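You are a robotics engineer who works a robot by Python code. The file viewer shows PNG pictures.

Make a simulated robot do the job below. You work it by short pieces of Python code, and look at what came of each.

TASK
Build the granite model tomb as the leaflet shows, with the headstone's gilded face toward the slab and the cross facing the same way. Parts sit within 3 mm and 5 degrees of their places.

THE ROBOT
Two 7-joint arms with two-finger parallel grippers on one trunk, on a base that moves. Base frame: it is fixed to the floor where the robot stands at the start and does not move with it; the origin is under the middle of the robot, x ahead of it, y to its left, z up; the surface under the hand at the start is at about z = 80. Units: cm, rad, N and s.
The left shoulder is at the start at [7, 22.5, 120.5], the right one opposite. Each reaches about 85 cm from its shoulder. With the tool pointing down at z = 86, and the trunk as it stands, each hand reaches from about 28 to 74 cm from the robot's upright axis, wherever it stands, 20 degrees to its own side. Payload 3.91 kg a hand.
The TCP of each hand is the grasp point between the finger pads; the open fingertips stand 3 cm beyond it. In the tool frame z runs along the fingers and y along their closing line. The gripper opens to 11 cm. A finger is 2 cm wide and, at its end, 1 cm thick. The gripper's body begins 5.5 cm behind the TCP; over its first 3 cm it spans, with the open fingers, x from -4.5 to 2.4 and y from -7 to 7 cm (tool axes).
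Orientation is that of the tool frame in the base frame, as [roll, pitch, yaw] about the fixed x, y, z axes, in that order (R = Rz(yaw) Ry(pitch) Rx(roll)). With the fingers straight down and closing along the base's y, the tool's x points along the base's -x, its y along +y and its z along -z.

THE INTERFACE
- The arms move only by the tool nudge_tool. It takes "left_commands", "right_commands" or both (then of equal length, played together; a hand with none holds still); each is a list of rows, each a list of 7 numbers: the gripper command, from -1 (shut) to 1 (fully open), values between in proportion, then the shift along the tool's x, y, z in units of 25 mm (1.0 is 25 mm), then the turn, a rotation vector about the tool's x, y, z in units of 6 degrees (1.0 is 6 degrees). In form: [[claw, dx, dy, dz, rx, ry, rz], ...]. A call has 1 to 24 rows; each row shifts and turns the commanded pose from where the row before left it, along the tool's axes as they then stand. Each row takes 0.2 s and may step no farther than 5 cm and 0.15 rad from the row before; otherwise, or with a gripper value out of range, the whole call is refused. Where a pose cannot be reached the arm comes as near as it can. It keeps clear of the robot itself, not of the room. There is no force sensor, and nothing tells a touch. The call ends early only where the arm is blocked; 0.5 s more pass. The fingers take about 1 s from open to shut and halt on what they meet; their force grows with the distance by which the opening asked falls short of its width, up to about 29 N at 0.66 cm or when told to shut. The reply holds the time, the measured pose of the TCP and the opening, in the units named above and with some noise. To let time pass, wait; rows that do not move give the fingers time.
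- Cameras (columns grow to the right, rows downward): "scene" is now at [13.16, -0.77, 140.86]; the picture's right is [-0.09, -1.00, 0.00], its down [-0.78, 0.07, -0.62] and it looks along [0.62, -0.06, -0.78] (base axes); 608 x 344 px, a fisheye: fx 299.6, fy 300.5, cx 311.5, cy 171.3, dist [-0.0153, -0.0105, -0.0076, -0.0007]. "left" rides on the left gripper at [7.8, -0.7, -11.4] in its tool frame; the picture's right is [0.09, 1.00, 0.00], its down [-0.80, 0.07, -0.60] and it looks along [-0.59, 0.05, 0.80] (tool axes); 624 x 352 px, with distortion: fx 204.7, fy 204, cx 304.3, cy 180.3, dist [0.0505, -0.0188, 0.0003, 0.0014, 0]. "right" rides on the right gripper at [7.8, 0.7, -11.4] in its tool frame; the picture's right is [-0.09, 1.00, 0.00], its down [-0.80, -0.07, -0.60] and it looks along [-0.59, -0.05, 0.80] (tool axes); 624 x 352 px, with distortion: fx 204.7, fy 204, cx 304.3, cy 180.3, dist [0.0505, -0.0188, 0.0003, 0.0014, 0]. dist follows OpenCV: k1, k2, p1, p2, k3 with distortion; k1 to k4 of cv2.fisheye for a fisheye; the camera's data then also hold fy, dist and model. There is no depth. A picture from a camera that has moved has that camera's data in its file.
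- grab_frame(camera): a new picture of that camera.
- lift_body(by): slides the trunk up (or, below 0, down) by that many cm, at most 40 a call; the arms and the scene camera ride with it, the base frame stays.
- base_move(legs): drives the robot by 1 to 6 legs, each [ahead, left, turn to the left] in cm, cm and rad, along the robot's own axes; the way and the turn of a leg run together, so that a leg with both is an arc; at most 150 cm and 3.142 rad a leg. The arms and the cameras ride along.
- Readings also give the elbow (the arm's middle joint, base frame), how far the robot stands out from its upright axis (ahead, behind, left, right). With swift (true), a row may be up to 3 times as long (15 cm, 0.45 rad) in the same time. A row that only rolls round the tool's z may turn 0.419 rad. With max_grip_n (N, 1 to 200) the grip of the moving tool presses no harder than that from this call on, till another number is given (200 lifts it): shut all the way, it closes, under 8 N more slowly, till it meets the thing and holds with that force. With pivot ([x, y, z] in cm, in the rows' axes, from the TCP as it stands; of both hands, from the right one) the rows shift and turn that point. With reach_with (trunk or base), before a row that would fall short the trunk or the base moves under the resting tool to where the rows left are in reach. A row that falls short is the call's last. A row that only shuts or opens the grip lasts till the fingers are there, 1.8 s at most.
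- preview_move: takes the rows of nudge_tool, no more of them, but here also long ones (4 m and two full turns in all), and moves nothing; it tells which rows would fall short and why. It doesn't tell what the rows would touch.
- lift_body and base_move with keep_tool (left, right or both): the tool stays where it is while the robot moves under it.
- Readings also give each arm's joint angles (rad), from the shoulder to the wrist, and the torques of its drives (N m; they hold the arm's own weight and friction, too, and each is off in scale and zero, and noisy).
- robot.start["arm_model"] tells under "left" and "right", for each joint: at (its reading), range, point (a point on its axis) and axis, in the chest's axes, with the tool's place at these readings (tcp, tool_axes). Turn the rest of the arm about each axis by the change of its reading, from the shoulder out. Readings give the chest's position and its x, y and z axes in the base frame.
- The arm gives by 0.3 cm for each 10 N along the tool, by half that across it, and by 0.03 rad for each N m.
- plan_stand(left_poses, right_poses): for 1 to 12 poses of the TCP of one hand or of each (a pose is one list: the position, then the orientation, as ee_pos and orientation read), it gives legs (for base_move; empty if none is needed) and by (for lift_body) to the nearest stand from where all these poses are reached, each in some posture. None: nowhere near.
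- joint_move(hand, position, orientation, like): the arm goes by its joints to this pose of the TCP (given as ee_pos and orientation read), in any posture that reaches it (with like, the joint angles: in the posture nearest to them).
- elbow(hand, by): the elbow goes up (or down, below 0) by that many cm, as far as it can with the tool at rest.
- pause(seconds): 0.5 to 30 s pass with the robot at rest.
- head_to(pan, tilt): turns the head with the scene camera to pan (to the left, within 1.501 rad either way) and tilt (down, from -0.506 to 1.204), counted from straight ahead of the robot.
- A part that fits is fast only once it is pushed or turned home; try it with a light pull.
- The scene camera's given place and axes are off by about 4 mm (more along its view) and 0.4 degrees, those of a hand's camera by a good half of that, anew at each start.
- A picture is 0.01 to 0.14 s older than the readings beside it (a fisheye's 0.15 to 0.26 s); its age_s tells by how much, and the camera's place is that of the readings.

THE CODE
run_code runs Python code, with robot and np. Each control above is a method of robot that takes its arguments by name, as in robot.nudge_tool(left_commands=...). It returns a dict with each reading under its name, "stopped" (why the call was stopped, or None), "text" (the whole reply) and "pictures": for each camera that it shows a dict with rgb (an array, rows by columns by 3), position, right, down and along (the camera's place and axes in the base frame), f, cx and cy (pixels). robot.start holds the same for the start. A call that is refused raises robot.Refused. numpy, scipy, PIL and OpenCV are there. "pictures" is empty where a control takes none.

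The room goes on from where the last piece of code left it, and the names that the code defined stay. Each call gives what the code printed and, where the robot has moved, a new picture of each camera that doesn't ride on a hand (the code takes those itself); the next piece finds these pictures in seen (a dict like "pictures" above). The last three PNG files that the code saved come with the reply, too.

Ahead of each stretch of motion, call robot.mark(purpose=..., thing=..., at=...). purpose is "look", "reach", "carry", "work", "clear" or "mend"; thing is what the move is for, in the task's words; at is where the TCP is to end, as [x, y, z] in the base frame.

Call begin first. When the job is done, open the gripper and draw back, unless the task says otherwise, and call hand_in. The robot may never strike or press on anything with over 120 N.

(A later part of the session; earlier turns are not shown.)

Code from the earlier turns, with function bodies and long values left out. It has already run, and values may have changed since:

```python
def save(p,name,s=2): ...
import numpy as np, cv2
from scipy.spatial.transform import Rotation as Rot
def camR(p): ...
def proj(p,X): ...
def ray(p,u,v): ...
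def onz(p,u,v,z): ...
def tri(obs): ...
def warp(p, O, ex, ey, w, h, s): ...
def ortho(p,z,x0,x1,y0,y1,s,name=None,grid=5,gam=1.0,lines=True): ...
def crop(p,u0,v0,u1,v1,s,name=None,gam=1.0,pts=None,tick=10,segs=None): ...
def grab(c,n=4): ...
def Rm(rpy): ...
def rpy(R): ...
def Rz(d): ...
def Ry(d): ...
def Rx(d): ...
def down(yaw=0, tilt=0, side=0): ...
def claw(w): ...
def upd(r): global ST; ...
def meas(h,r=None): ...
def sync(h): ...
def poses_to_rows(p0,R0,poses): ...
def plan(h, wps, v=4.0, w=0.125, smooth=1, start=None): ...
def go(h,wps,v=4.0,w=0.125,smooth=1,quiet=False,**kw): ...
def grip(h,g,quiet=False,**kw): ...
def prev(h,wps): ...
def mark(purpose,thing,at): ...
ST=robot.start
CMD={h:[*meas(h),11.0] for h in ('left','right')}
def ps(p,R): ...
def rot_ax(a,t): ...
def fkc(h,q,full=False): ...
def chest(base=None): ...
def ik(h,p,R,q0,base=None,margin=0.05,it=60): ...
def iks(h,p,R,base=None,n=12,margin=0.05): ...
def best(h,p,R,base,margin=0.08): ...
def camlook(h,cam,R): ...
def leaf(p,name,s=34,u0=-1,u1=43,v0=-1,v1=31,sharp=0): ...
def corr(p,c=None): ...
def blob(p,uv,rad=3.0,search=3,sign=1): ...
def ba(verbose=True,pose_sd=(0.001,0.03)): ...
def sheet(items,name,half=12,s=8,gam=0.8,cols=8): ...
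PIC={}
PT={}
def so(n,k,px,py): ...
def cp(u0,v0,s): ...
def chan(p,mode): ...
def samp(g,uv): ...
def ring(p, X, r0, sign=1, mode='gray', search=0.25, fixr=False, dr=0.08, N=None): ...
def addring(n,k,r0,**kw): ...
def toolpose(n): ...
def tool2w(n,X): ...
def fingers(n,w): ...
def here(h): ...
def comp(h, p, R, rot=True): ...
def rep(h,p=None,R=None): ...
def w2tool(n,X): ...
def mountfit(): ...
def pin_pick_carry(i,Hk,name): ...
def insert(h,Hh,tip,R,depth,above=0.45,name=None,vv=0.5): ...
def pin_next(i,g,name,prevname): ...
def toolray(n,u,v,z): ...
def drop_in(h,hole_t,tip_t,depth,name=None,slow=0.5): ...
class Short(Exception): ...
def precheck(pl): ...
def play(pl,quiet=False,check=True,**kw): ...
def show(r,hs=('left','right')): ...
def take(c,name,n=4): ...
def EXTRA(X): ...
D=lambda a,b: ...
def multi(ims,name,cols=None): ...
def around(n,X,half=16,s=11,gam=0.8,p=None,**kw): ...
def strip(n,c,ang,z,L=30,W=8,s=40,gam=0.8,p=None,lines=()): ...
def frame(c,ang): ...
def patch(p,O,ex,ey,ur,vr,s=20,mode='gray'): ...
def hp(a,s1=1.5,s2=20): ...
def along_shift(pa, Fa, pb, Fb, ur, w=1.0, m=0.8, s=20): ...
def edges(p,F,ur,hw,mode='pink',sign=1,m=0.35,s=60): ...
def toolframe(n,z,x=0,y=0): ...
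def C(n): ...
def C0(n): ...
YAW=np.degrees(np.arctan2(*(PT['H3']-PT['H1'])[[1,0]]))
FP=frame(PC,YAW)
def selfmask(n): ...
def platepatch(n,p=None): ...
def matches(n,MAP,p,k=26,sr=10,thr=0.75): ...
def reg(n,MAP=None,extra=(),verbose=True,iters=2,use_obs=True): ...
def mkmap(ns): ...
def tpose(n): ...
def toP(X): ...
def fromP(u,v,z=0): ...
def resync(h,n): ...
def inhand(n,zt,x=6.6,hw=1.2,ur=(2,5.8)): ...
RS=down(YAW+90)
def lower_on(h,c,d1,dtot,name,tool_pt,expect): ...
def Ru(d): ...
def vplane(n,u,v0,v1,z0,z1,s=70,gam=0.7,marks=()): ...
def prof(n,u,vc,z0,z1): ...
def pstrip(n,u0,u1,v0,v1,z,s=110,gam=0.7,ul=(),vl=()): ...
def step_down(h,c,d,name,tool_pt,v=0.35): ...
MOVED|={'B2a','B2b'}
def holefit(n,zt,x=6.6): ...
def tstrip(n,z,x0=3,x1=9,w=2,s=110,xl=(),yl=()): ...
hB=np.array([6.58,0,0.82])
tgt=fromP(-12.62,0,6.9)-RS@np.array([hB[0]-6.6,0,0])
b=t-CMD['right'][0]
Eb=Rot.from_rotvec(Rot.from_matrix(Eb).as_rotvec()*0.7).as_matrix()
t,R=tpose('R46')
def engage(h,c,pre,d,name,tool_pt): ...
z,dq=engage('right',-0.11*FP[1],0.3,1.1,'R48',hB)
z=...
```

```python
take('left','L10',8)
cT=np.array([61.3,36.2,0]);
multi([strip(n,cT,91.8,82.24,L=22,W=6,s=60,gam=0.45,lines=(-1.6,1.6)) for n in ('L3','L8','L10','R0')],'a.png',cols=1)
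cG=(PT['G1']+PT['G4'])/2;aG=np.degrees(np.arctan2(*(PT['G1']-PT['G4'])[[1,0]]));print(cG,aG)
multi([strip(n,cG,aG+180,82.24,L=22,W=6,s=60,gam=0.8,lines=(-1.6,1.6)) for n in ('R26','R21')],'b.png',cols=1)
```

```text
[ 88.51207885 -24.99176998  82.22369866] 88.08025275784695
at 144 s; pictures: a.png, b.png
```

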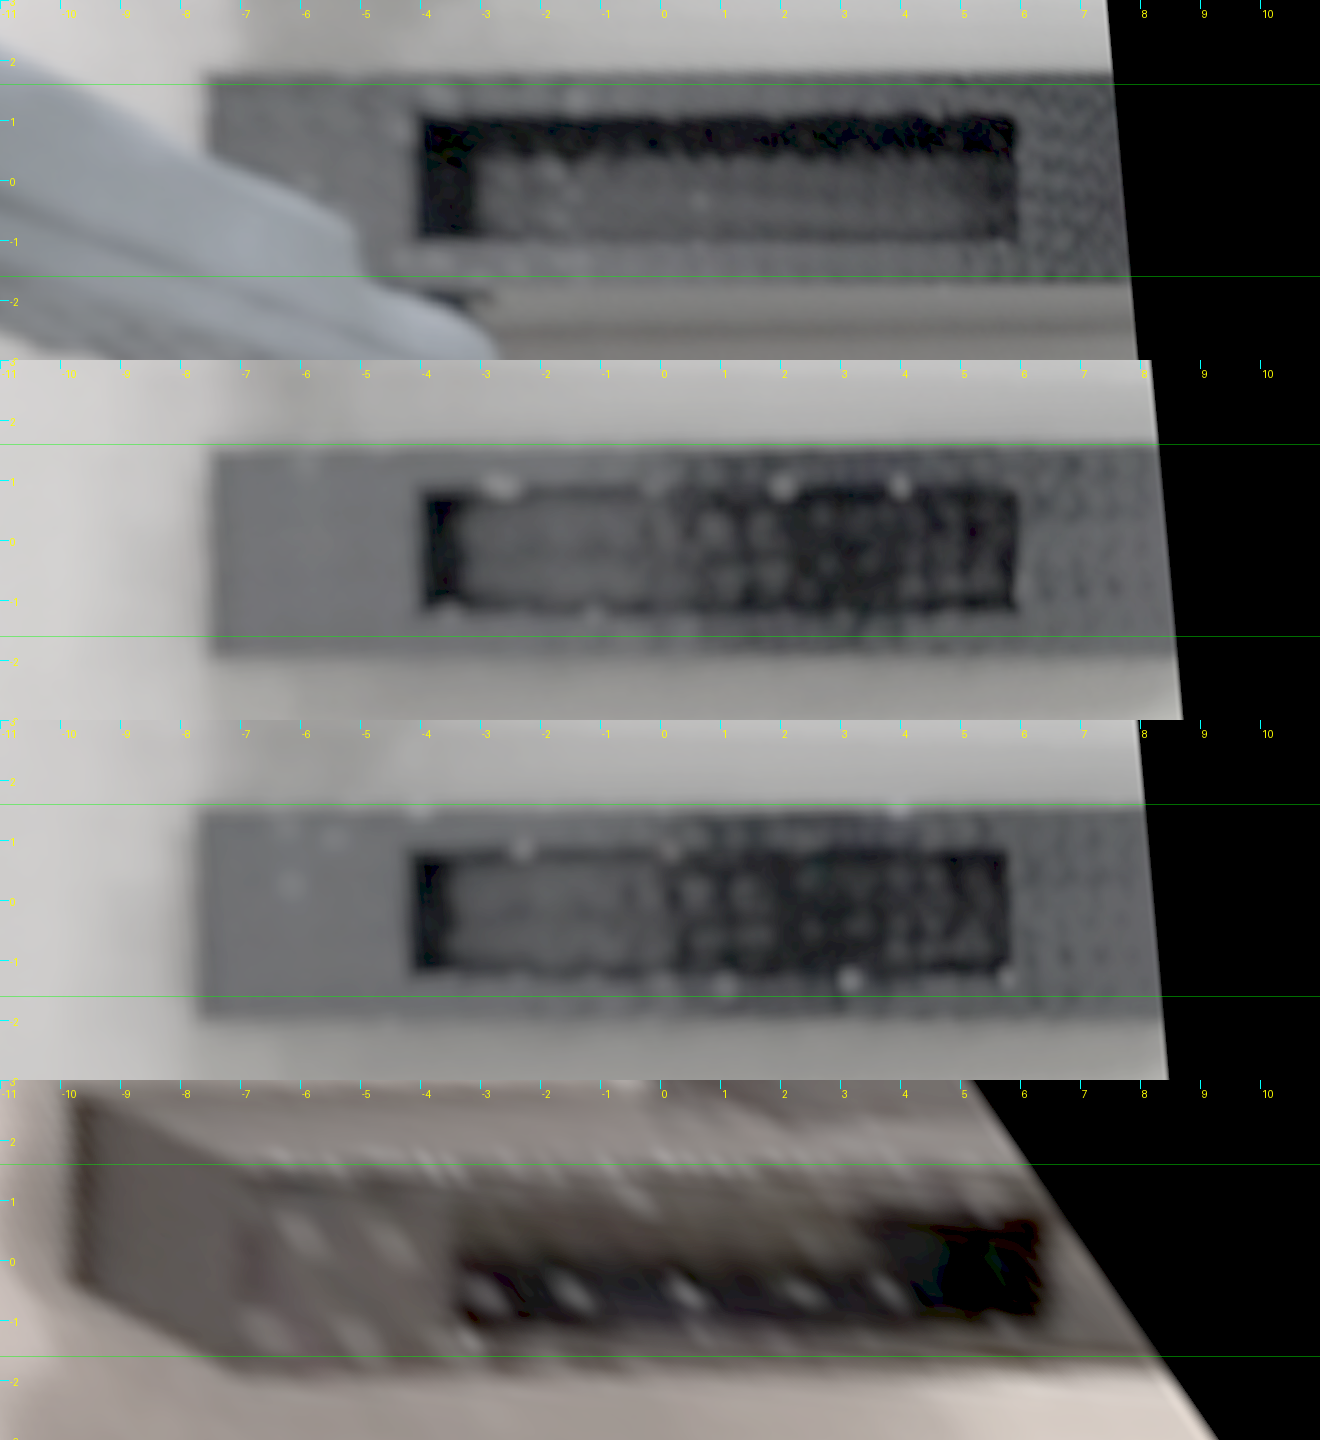

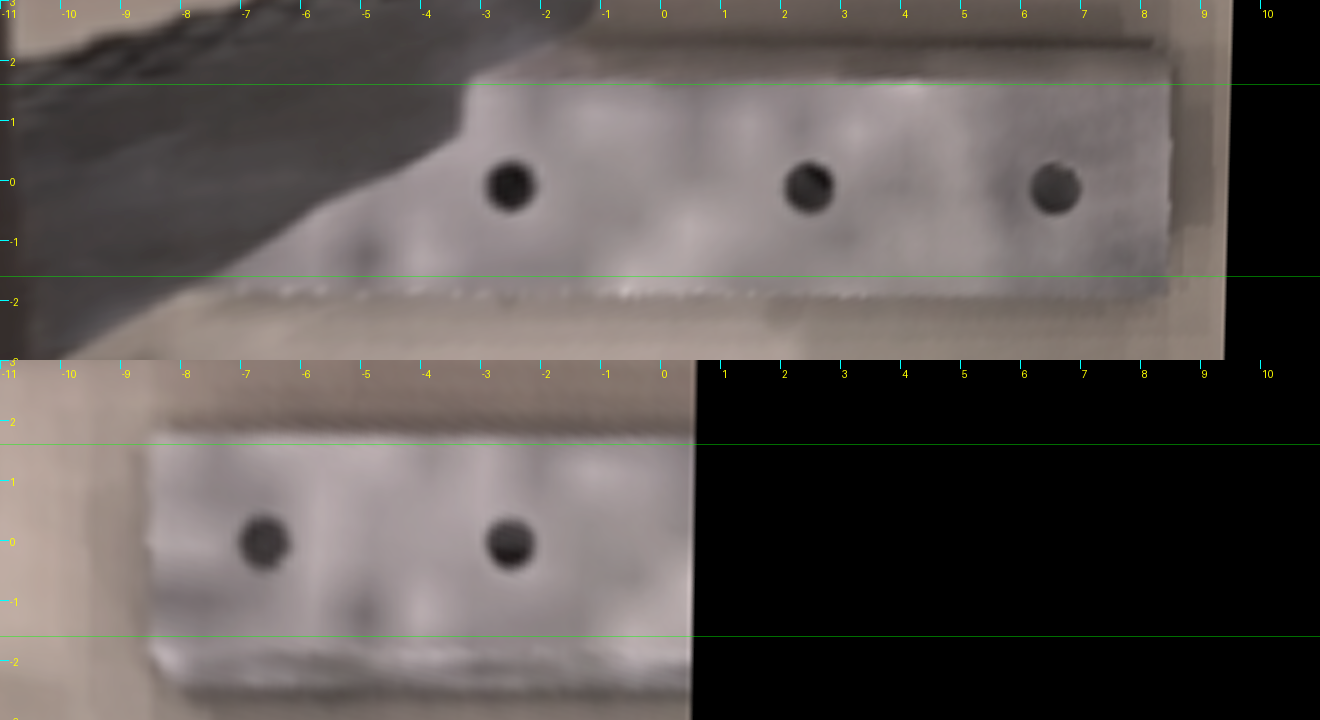

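```python
def box_segs(c,ang,hl,hw,z0,z1):
    O,ex,ey=frame([c[0],c[1],0],ang);P_=[O+a*hl*ex+b*hw*ey for a,b in ((1,1),(1,-1),(-1,-1),(-1,1))];S=[]
    for i in range(4):
        for z in (z0,z1): S.append((P_[i]+[0,0,z],P_[(i+1)%4]+[0,0,z]))
        S.append((P_[i]+[0,0,z0],P_[i]+[0,0,z1]))
    return S
for n,uv in (('L3',(315/2.4,212/2.4)),('L3',(462/2.4,382/2.4)),('L2',(452/2.4,179/2.4)),('L2',(537/2.4,300/2.4)),('S1',cp(85,195,8)(484,813)),('S1',cp(85,195,8)(732,680)),('L0',cp(280,75,6)(757,205)),('L0',cp(280,75,6)(506,307))):
    print(n,onz(C(n),uv[0]-.3,uv[1]-.3,80.04).round(2))
def hs_segs(c,ang,hl=4.3,hw=1.2): return box_segs(c,ang,hl,hw,80.04,89.5)+[(np.array([c[0],c[1],89.5]),np.array([c[0],c[1],91.65]))]
S_=hs_segs([52.75,31.85],118)
multi([crop(C('L3'),0,70,210,240,3.5,gam=0.55,segs=S_),crop(C('L8'),150,60,290,200,4.5,gam=0.55,segs=S_),crop(C('S1'),110,245,190,305,9,gam=0.55,segs=S_),crop(C('R6'),500,120,624,260,4.5,gam=0.55,segs=S_)],'a.png',cols=2)
multi([crop(C('S11'),345,120,445,240,6,gam=0.5),crop(C('S19'),100,100,200,220,6,gam=0.5)],'b.png')
```

```text
L3 [51.51 36.22 80.04]
L3 [55.73 28.49 80.04]
L2 [51.52 35.99 80.04]
L2 [55.74 28.73 80.04]
S1 [49.73 35.35 80.04]
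S1 [54.1  27.46 80.04]
L0 [49.58 35.23 80.04]
L0 [53.83 27.6  80.04]
at 144 s; pictures: a.png, b.png
```

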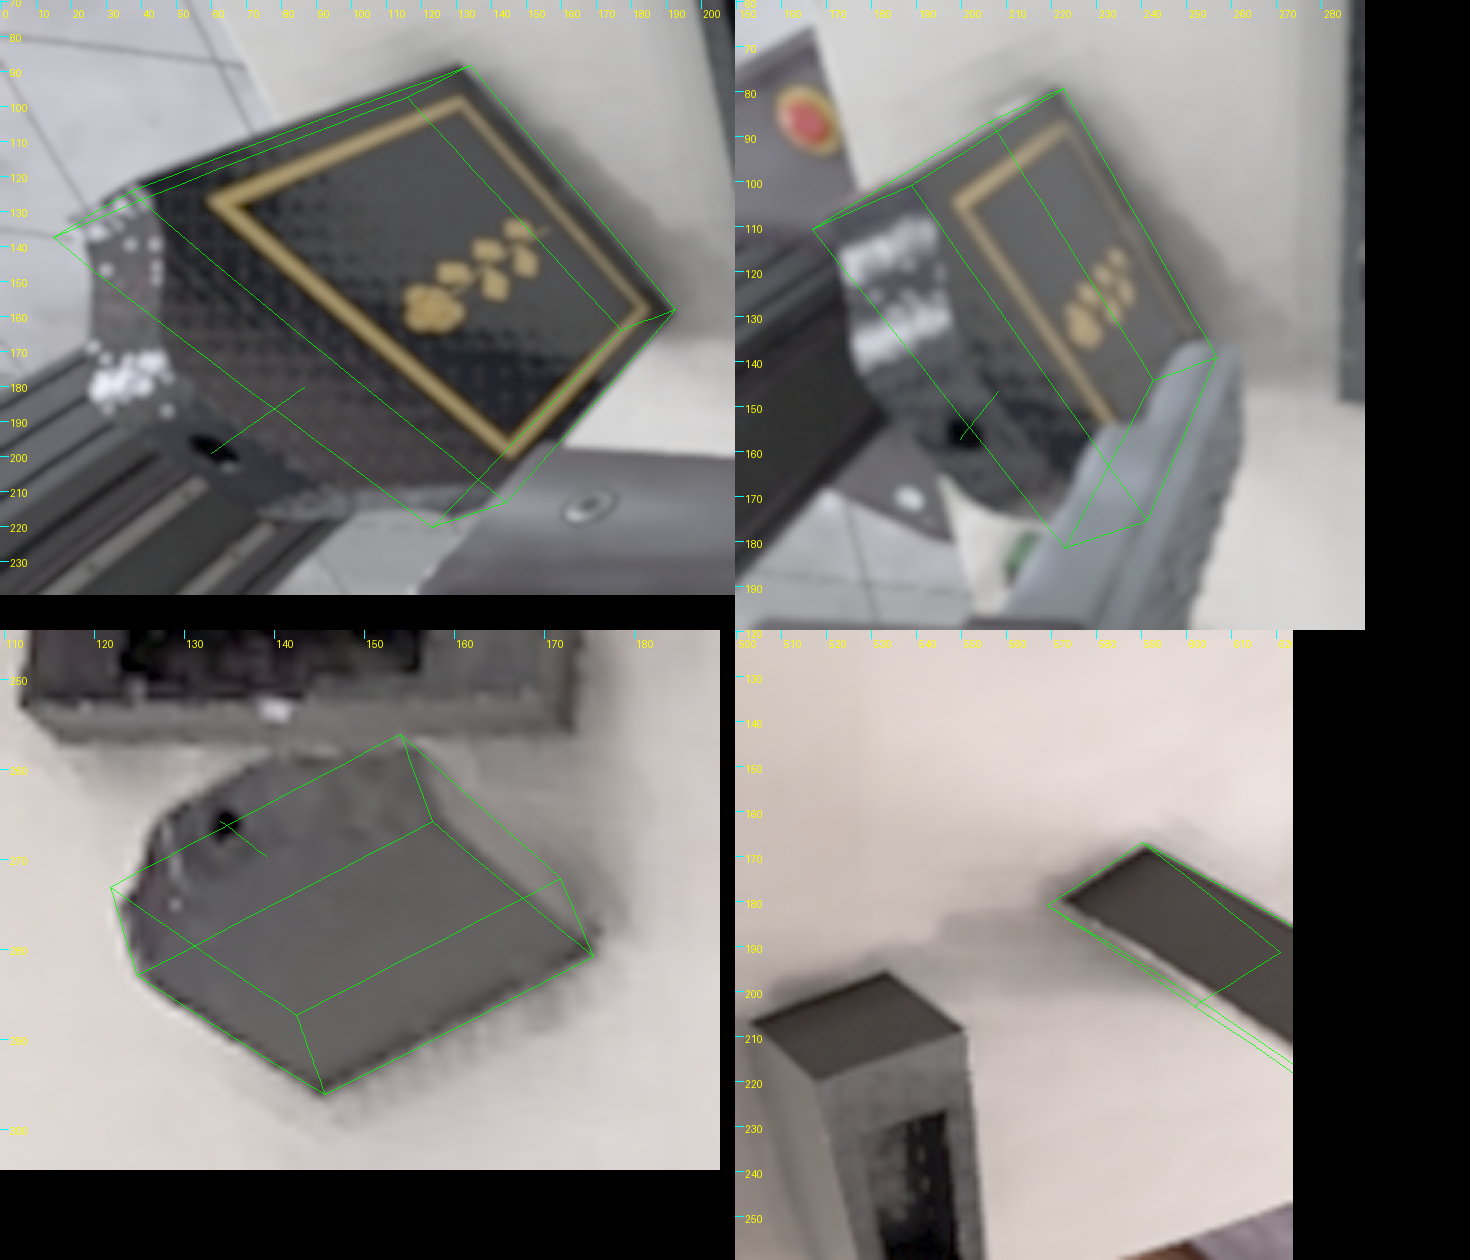

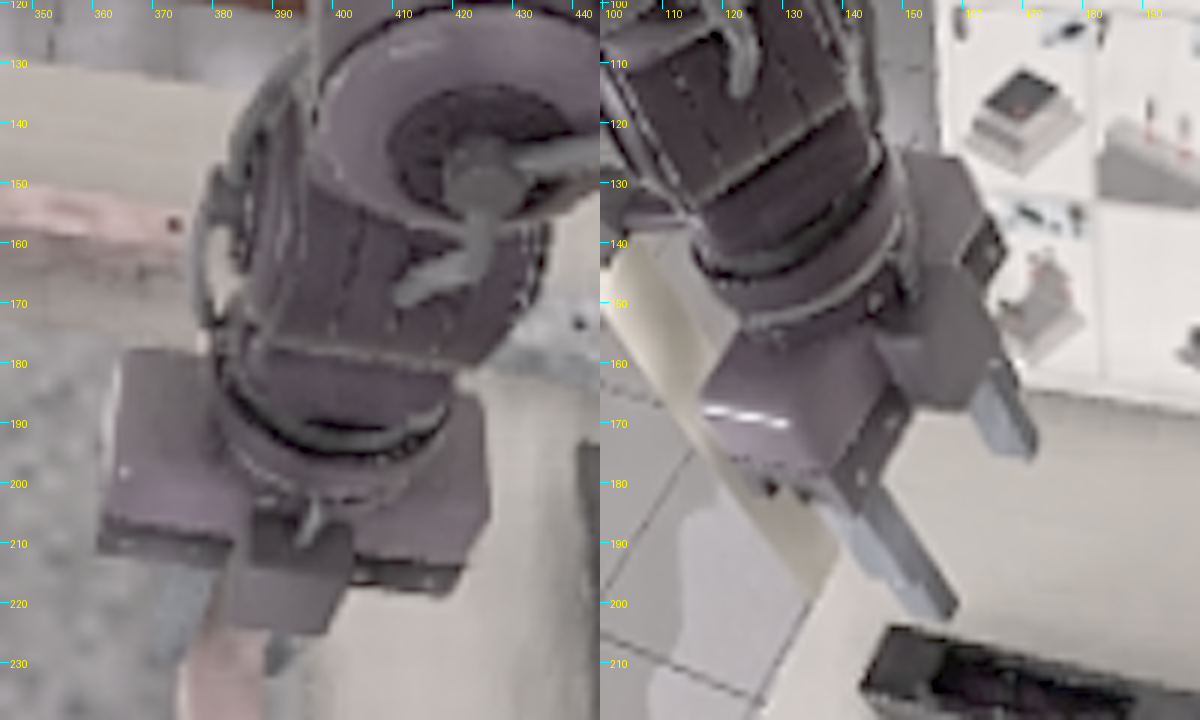

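```python
mark('clear','short kerb 2',CMD['right'][0]+[0,0,6])
grip('right',4.4,quiet=True);take('right','R50')
RG=down(aG);FG=frame([cG[0],cG[1],82.24],aG+180)
gG=np.array([cG[0],cG[1],83.65]);cT=np.array([61.42,37.1,0]);aT=91.8;RT=down(aT-180)
mark('reach','trough (left), plinth (right)',[cT[0],cT[1],83.65])
p0=CMD['right'][0].copy()
pr=plan('right',[(p0+[0,0,4],None,None,2.0),(p0+[3,-2,6.5],RS),(gG+[-1.5,1,6.5],RG,5.6),(gG+[-0.15,0,5],RG,None,2.0)])
pl=plan('left',[(cT+[0,0,89],RT,5.4)],v=1.0)
play({'right':pr,'left':pl})
take('left','L11');take('right','R51');take('scene','S21',8);reg('S21')
multi([strip('L11',cT,aT,82.44,L=22,W=6,s=60,gam=0.45,lines=(-1.7,1.7)),strip('R51',cG,aG+180,82.24,L=22,W=6,s=60,gam=0.8,lines=(-1.8,1.8))],'a.png',cols=1)
crop(C('S21'),270,160,410,325,7,'b.png',pts=[PT[k]+[0,0,4] for k in ('H1','H2','H3','H4')])
save(PIC['L11'],'c.png',2.4)
```

```text
t=148.9 chest [24.35, -5.81, 120.96]
 right p=[ 88.57 -25.21  88.69] err=[ 0.21 -0.22  0.04] rerr=[0.07 0.26 0.02] open=5.58 q=[1.8, 0.81, -2.2, 1.25, -1.18, 0.3, 0.79] tq=[16.1, -0.8, 7.0, -2.1, -0.1, -0.1, 0.1]
 left p=[61.35 37.29 88.78] err=[-0.07  0.19 -0.22] rerr=[0.05 0.15 0.27] open=5.39 q=[1.9, 0.89, -2.21, 1.7, -1.16, 0.15, 0.51] tq=[13.6, -1.6, 8.6, -0.7, 0.2, -0.2, 0.3]
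S21 82 rms 0.046 [0.04 0.01 0.07] [-0.02 -0.02  0.1 ]
at 149 s; pictures: scene, a.png, b.png, c.png
```

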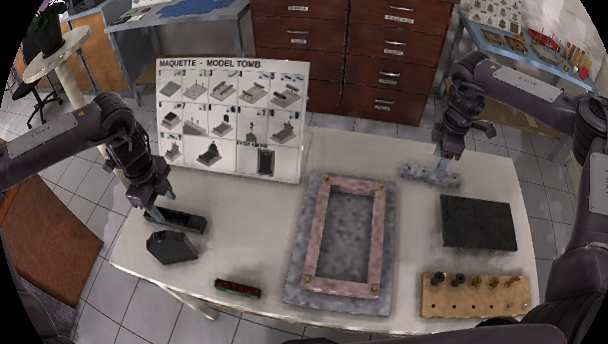

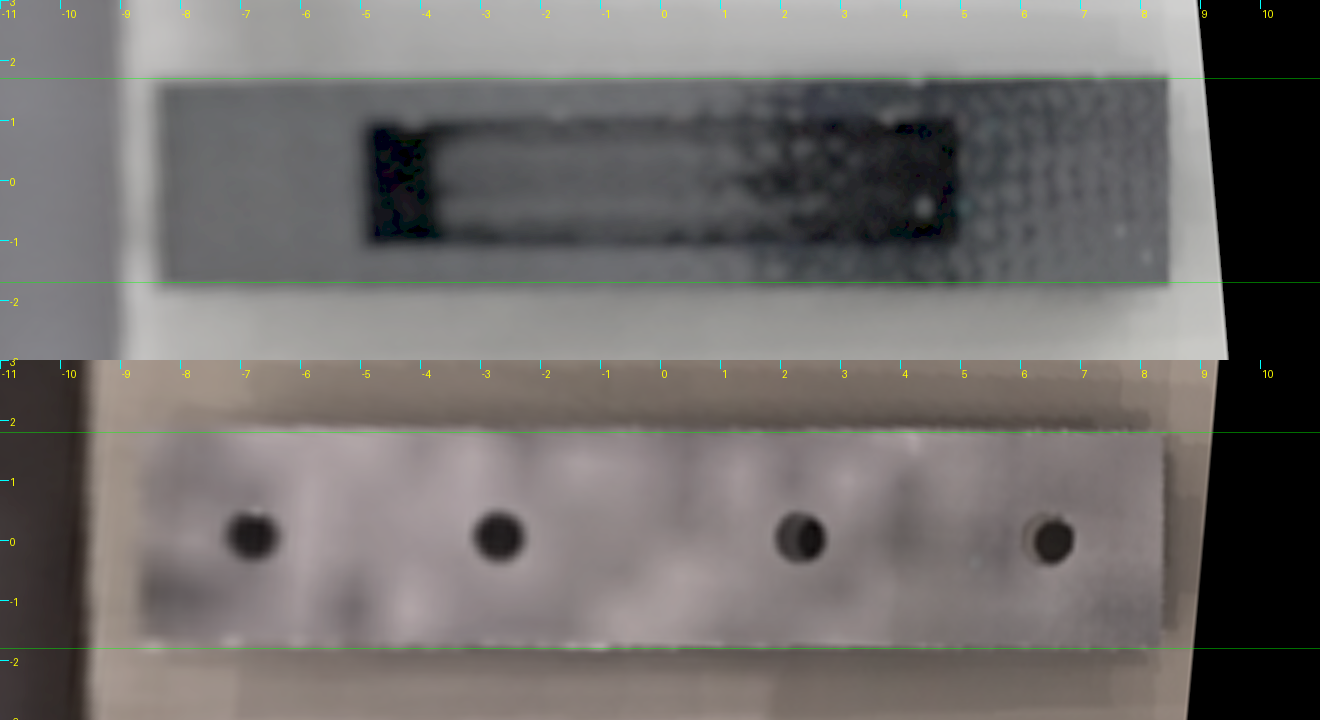

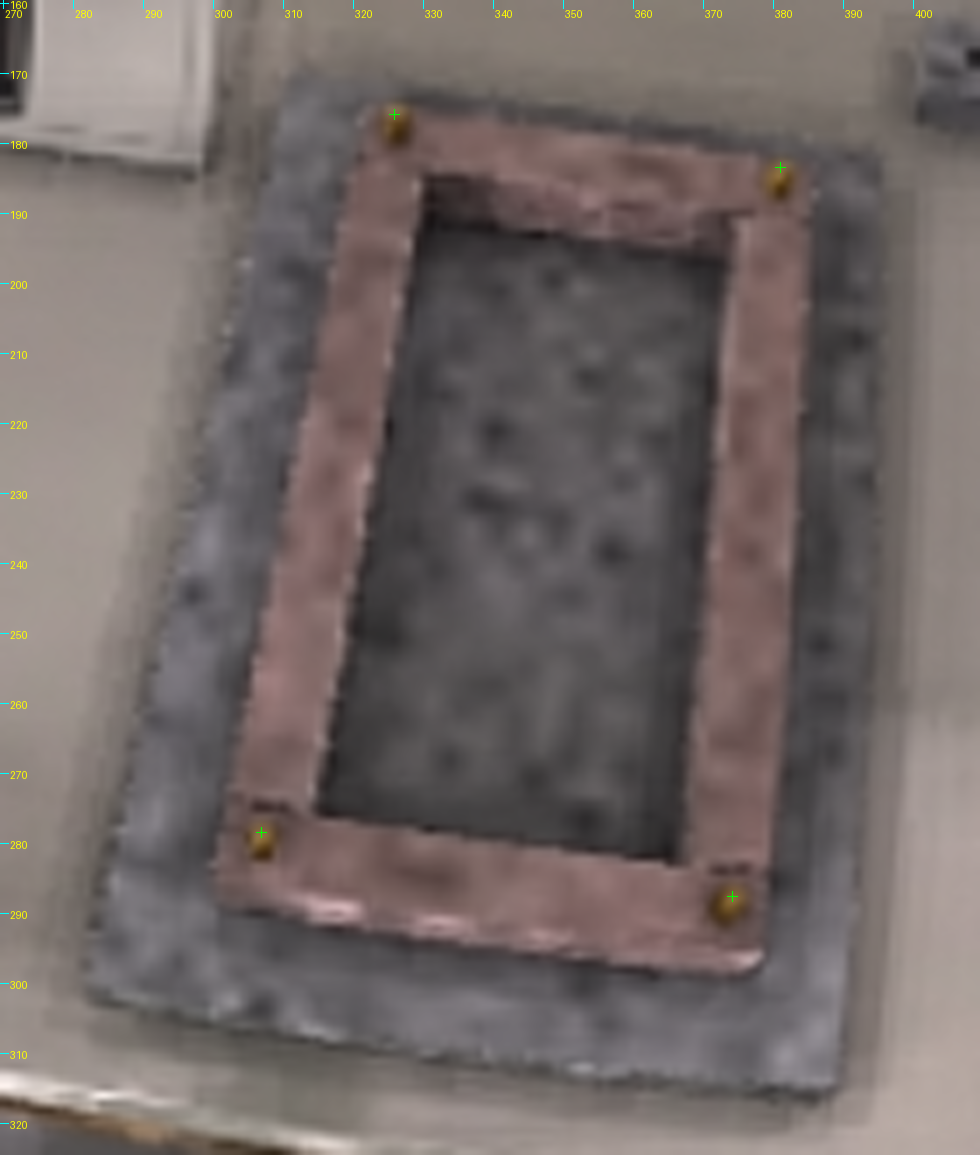

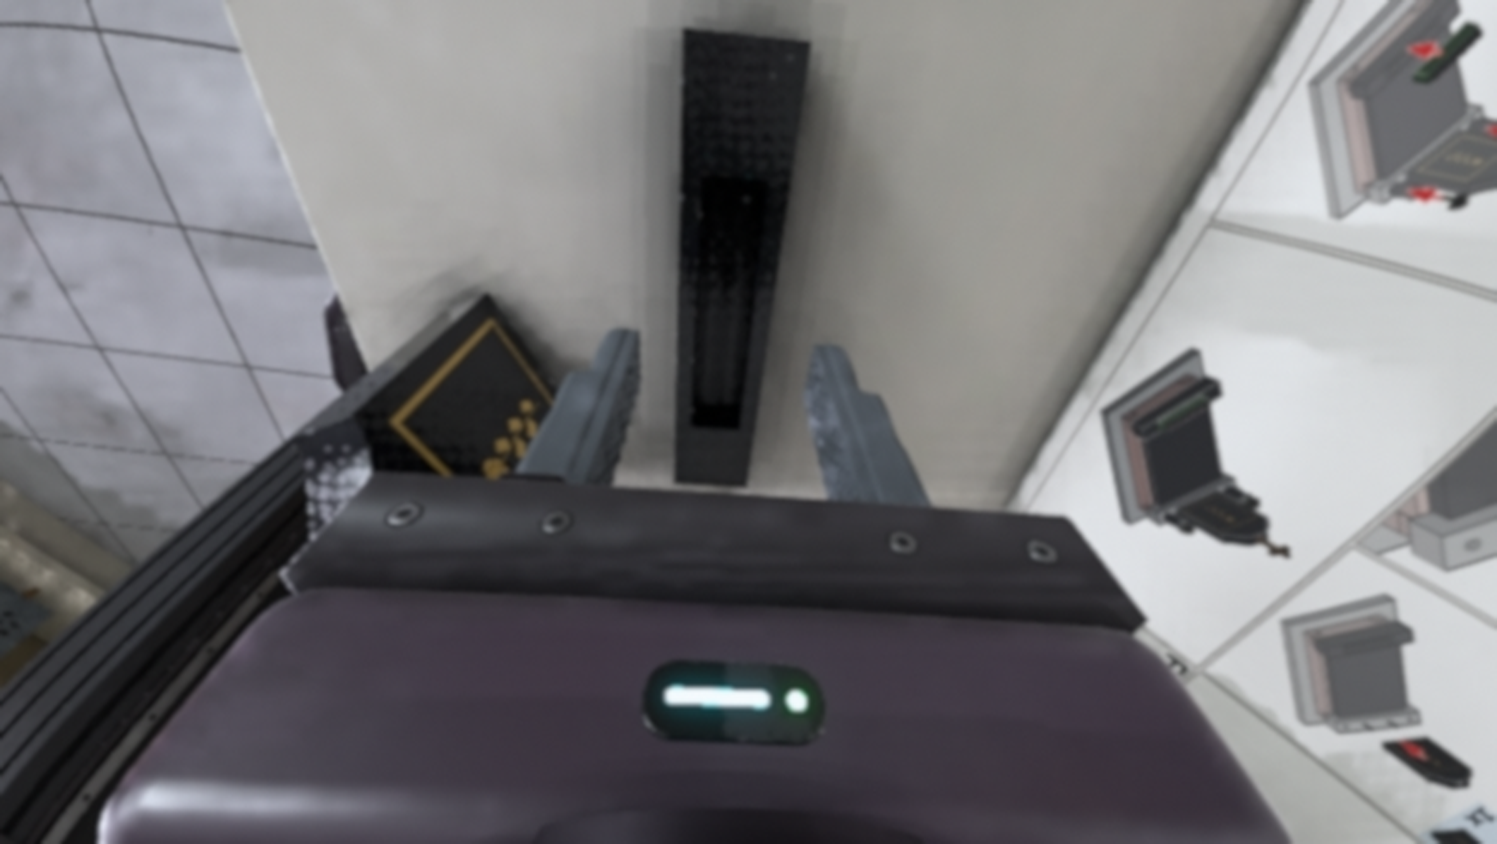

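```python
FT=frame([cT[0],cT[1],82.4],aT)
eT=edges(C('L11'),FT,(-8,8),1.7,mode='gray',sign=-1);print(eT)
gT=FT[0]+0.03*FT[1]+eT['mid']*FT[2];gT[2]=83.6
pL,RL_=comp('left',gT,down(aT+eT['ang']-180))
gG2=FG[0]-0.17*FG[1]+0.04*FG[2];gG2[2]=83.55
pR,RR_=comp('right',gG2,down(aG-0.15))
play({'left':plan('left',[(pL,RL_,5.4,1.4)]),'right':plan('right',[(pR,RR_,5.6,1.4)])})
play({h:[(CMD[h][0],CMD[h][1],0)] for h in ('left','right')})
take('left','L12');take('right','R52');MOVED|={'G1','G2','G3','G4'}
multi([tstrip('L12',1.25,x0=-5,x1=9,w=2.5,s=95,xl=(5,8.5),yl=(-1.7,-1,1,1.7)),tstrip('R52',1.32,x0=-5,x1=9,w=2.5,s=95,xl=(-2.5,2.5,6.6,8.5),yl=(-1.8,0,1.8))],'a.png',cols=1)
```

```text
{'mid': np.float64(-0.056), 'ang': np.float64(0.15), 'width': np.float64(3.55), 'taper': np.float64(0.0012), 'res': (np.float64(0.009), np.float64(0.011))}
t=150.6 chest [24.35, -5.8, 120.92]
 left p=[61.29 37.13 83.67] err=[-0.07  0.05 -0.09] rerr=[-0.   -0.23  0.08] open=5.39 q=[1.76, 0.87, -2.19, 1.65, -1.07, 0.07, 0.48] tq=[14.0, -0.4, 8.4, 0.1, 0.2, -0.3, 0.4]
 right p=[ 88.55 -24.8   83.78] err=[ 0.26 -0.03  0.26] rerr=[-0.16 -0.07  0.18] open=5.58 q=[1.69, 0.78, -2.19, 1.21, -1.09, 0.25, 0.81] tq=[16.8, 0.5, 6.6, -1.8, -0.2, -0.2, 0.1]
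t=151.7 chest [24.35, -5.8, 120.92]
 left p=[61.34 37.17 83.71] err=[-0.02  0.09 -0.05] rerr=[-0.12 -0.11  0.08] open=3.58 q=[1.75, 0.87, -2.19, 1.65, -1.08, 0.08, 0.48] tq=[12.6, -0.6, 7.2, 0.7, -0.2, 0.2, 0.3]
 right p=[ 88.57 -24.82  83.73] err=[ 0.28 -0.05  0.21] rerr=[-0.16  0.11  0.01] open=3.61 q=[1.69, 0.78, -2.19, 1.21, -1.09, 0.26, 0.82] tq=[16.3, 0.1, 6.4, -2.4, -0.1, -0.2, 0.0]
at 152 s; pictures: scene, a.png
```

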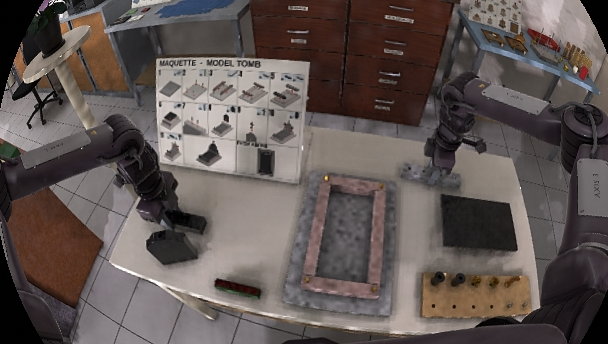

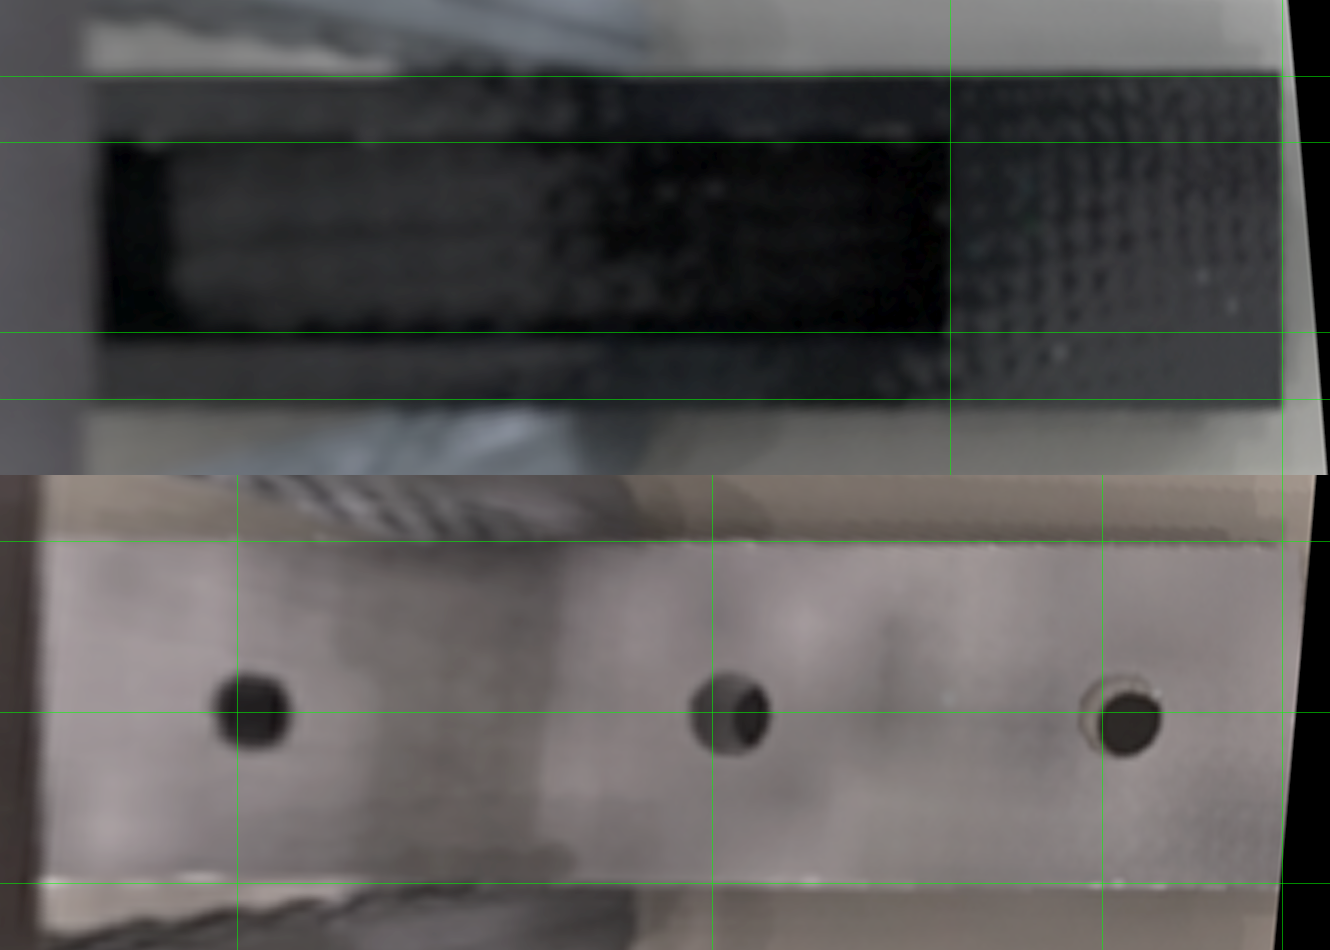

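```python
RSL=down(YAW-90)
mark('carry','trough (left), plinth (right)',[53.95,-4.97,88.1])
pL=CMD['left'][0].copy();pR=CMD['right'][0].copy()
pl=plan('left',[(pL+[0,0,2],None,None,1.0),(pL+[0.4,-1,8.2],None,None,2.2),([62,-4.6,92],RSL,None,3.2)])
pr=plan('right',[(pR+[0,0,2],None,None,1.0),(pR+[0,0.5,8],None,None,2.2),([87,-4.5,92],RS,None,2.0)])
play({'left':pl,'right':pr})
take('left','L13',6);take('right','R53');reg('L13');reg('R53')
save(PIC['L13'],'a.png',2.4);save(PIC['R53'],'c.png',2.4)
multi([pstrip('L13',-14.1,-11.1,5.1,8.1,4,s=115,ul=(-12.6,),vl=(6.6,)),pstrip('L13',-14.1,-11.1,-8.1,-5.1,4,s=115,ul=(-12.6,),vl=(-6.6,)),pstrip('R53',11.1,14.1,5.1,8.1,4,s=115,ul=(12.6,),vl=(6.6,)),pstrip('R53',11.1,14.1,-8.1,-5.1,4,s=115,ul=(12.6,),vl=(-6.6,)),
 pstrip('S21',-14.1,-11.1,5.1,8.1,4,s=115,ul=(-12.6,),vl=(6.6,)),pstrip('S21',-14.1,-11.1,-8.1,-5.1,4,s=115,ul=(-12.6,),vl=(-6.6,)),pstrip('S21',11.1,14.1,5.1,8.1,4,s=115,ul=(12.6,),vl=(6.6,)),pstrip('S21',11.1,14.1,-8.1,-5.1,4,s=115,ul=(12.6,),vl=(-6.6,))],'b.png',cols=4)
```

```text
t=156.7 chest [24.37, -5.94, 121.07]
 left p=[61.88 -4.43 91.85] err=[-0.12  0.17 -0.15] rerr=[-0.11 -0.15 -0.2 ] open=3.58 q=[1.83, -0.12, -1.89, 1.66, -1.2, 0.22, 1.5] tq=[14.4, 3.3, 9.8, -0.9, 0.1, -0.2, 0.3]
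 right p=[87.18 -4.38 92.01] err=[0.18 0.12 0.01] rerr=[ 0.04  0.44 -0.22] open=3.61 q=[1.74, 0.36, -2.01, 1.08, -1.31, 0.32, 1.0] tq=[20.7, 1.0, 7.2, -2.8, -0.2, -0.2, 0.1]
L13 38 rms 0.079 [-0.04 -0.11  0.07] [-0.1   0.06 -0.23]
R53 71 rms 0.072 [ 0.04 -0.07  0.09] [ 0.04 -0.01 -0.02]
at 157 s; pictures: scene, a.png, c.png, b.png
```

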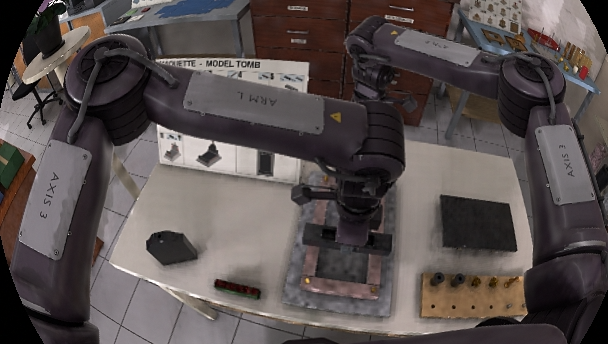

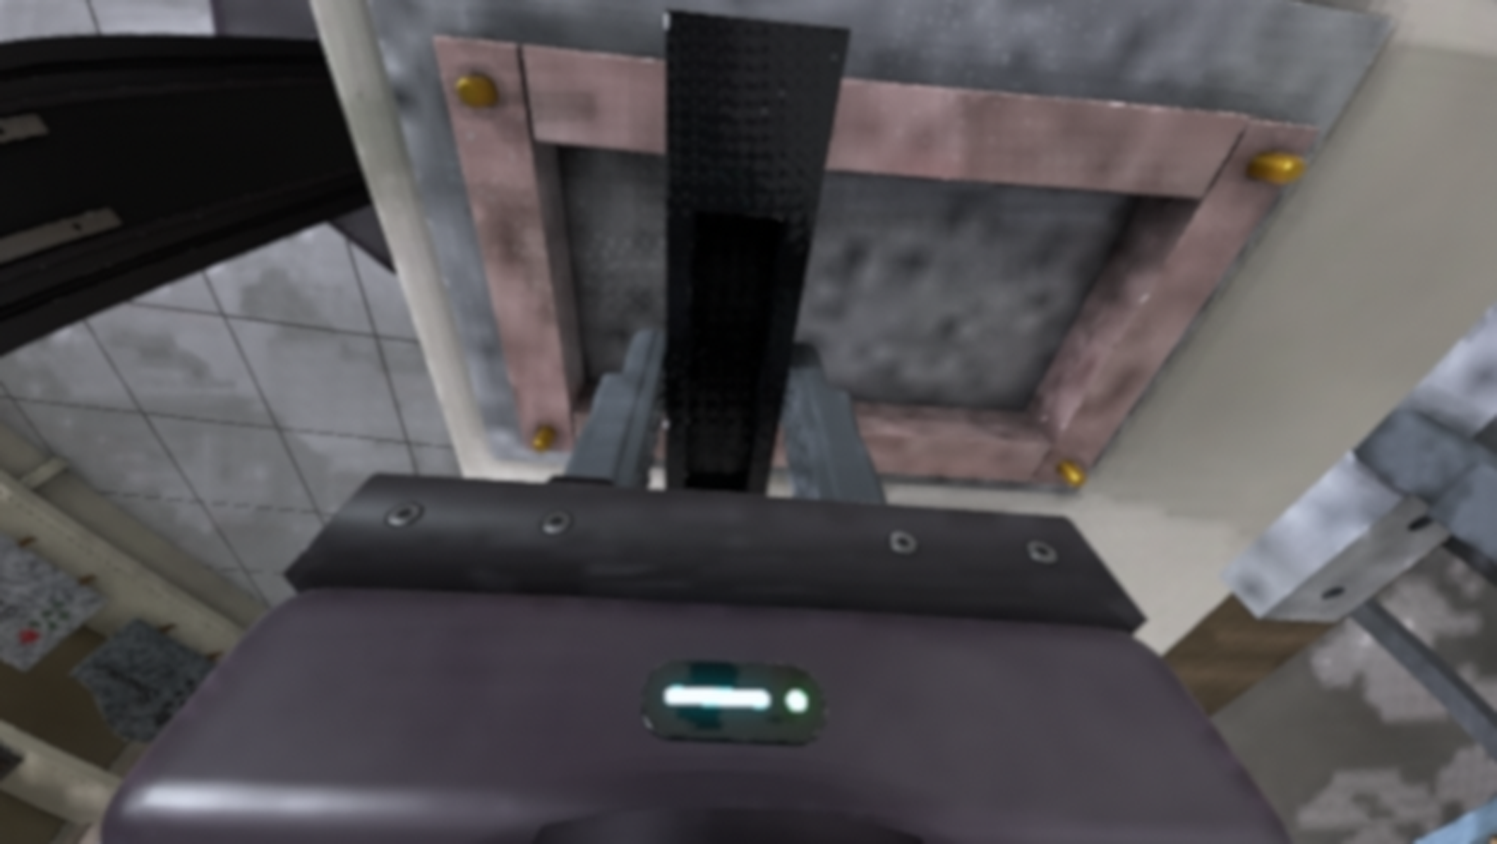

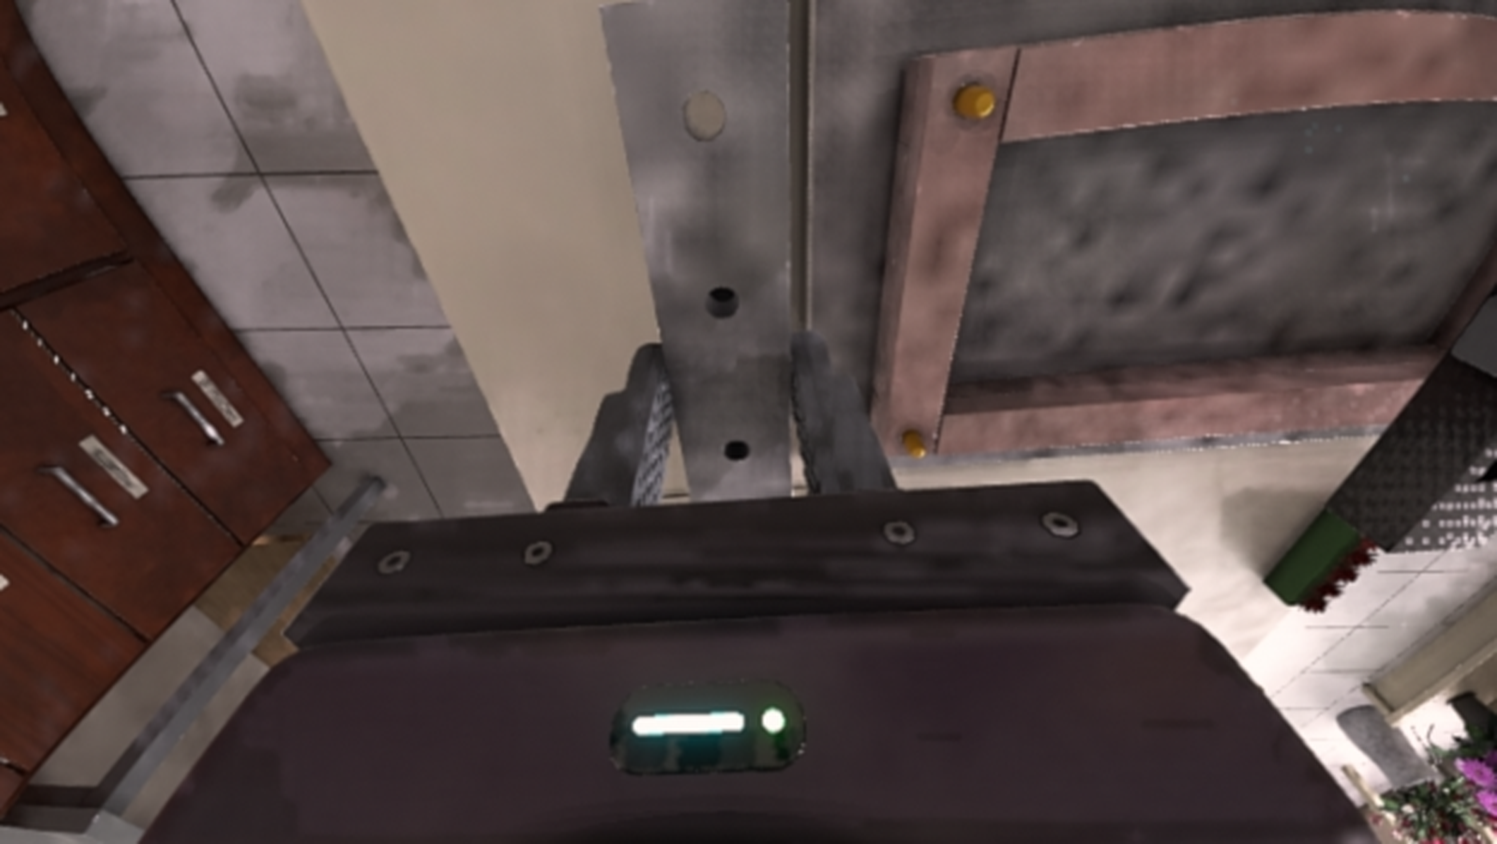

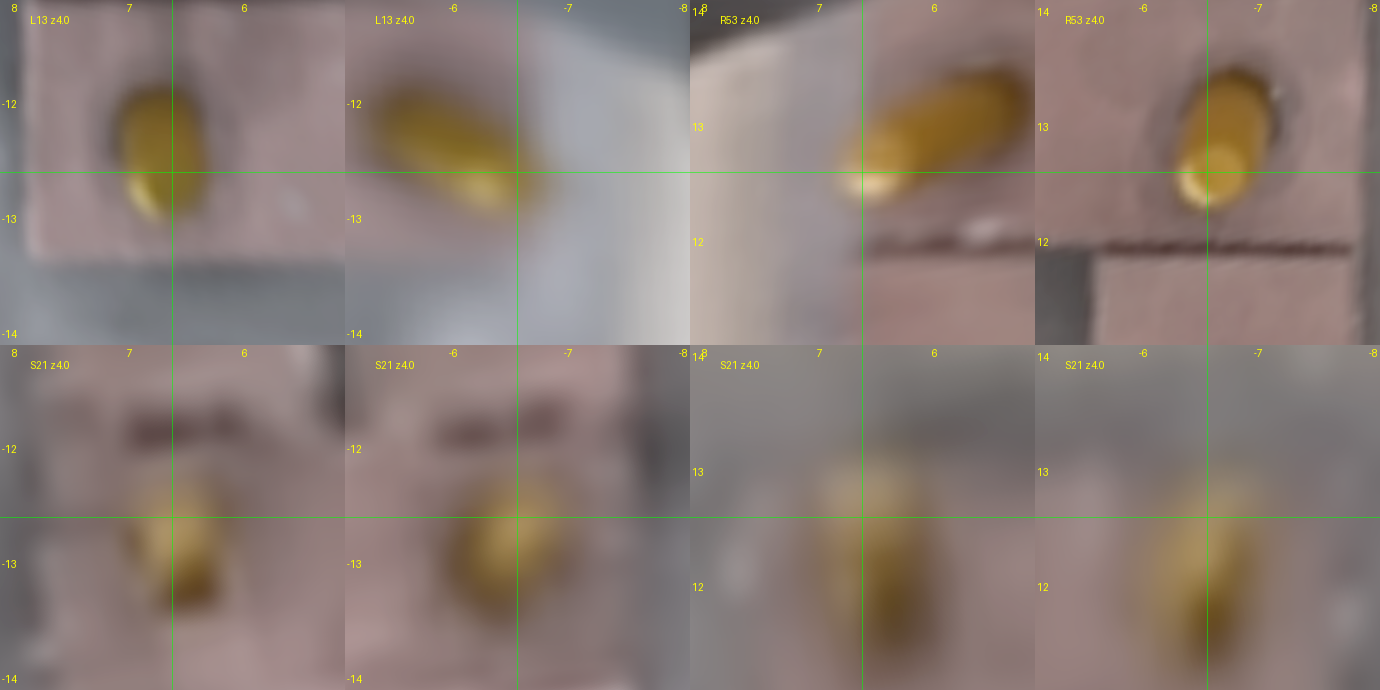

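```python
def hover(h,n,tp_target,Rt,via=(0,0,1.5),v=2.0,k=0.7):
    t,R=tpose(n);c0,Rc=PIC[n]['cmd'];b=t-c0;Eb=Rot.from_rotvec(Rot.from_matrix(R@Rc.T).as_rotvec()*k).as_matrix()
    return plan(h,[(tp_target-b+np.array(via),Eb.T@Rt,None,v),(tp_target-b,None,None,0.8)])
tT=fromP(-12.67,0.06,4.6+3.62)
play({'left':hover('left','L13',tT,RSL,via=(0.6,0,1.2))})
take('left','L14',6);take('scene','S22',8)
MAPL=mkmap(['L13'])
reg('L14');print(toP(tpose('L14')[0]));reg('L14',MAPL);t,R=tpose('L14')
for x in (6.59,-6.61): print(toP(t+R@np.array([x,0,3.62])))
for n in ('L13','L14'): print(n,edges(C(n),(fromP(0,6.6,2.8),FP[1],FP[2]),(-1,6),1.2,mode='pink'))
save(PIC['L14'],'a.png',2.4)
multi([pstrip(n,-18,8,-9,9,2.8,s=35,ul=(-11.28,),vl=(5.4,7.8,-5.4,-7.8)) for n in ('L13','L14')],'b.png')
```

```text
t=158.8 chest [24.49, -5.91, 120.84]
 left p=[53.96 -4.88 89.5 ] err=[-0.09  0.12 -0.3 ] rerr=[0.04 0.   0.09] open=3.58 q=[1.79, -0.1, -1.88, 1.91, -1.19, 0.09, 1.73] tq=[12.1, 3.0, 9.4, -0.4, 0.1, -0.2, 0.3]
L14 67 rms 0.080 [ 0.06 -0.15  0.04] [-0.14  0.02 -0.09]
[-12.63   0.03   8.01]
L14 44 rms 0.036 [ 0.06 -0.08  0.06] [-0.1  -0.    0.01]
[-12.6    6.59   4.3 ]
[-12.57  -6.61   4.29]
L13 {'mid': np.float64(0.025), 'ang': np.float64(-0.39), 'width': np.float64(2.587), 'taper': np.float64(-0.014), 'res': (np.float64(0.01), np.float64(0.01))}
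L14 {'mid': np.float64(-0.043), 'ang': np.float64(-0.14), 'width': np.float64(2.534), 'taper': np.float64(-0.0102), 'res': (np.float64(0.007), np.float64(0.01))}
at 159 s; pictures: scene, a.png, b.png
```

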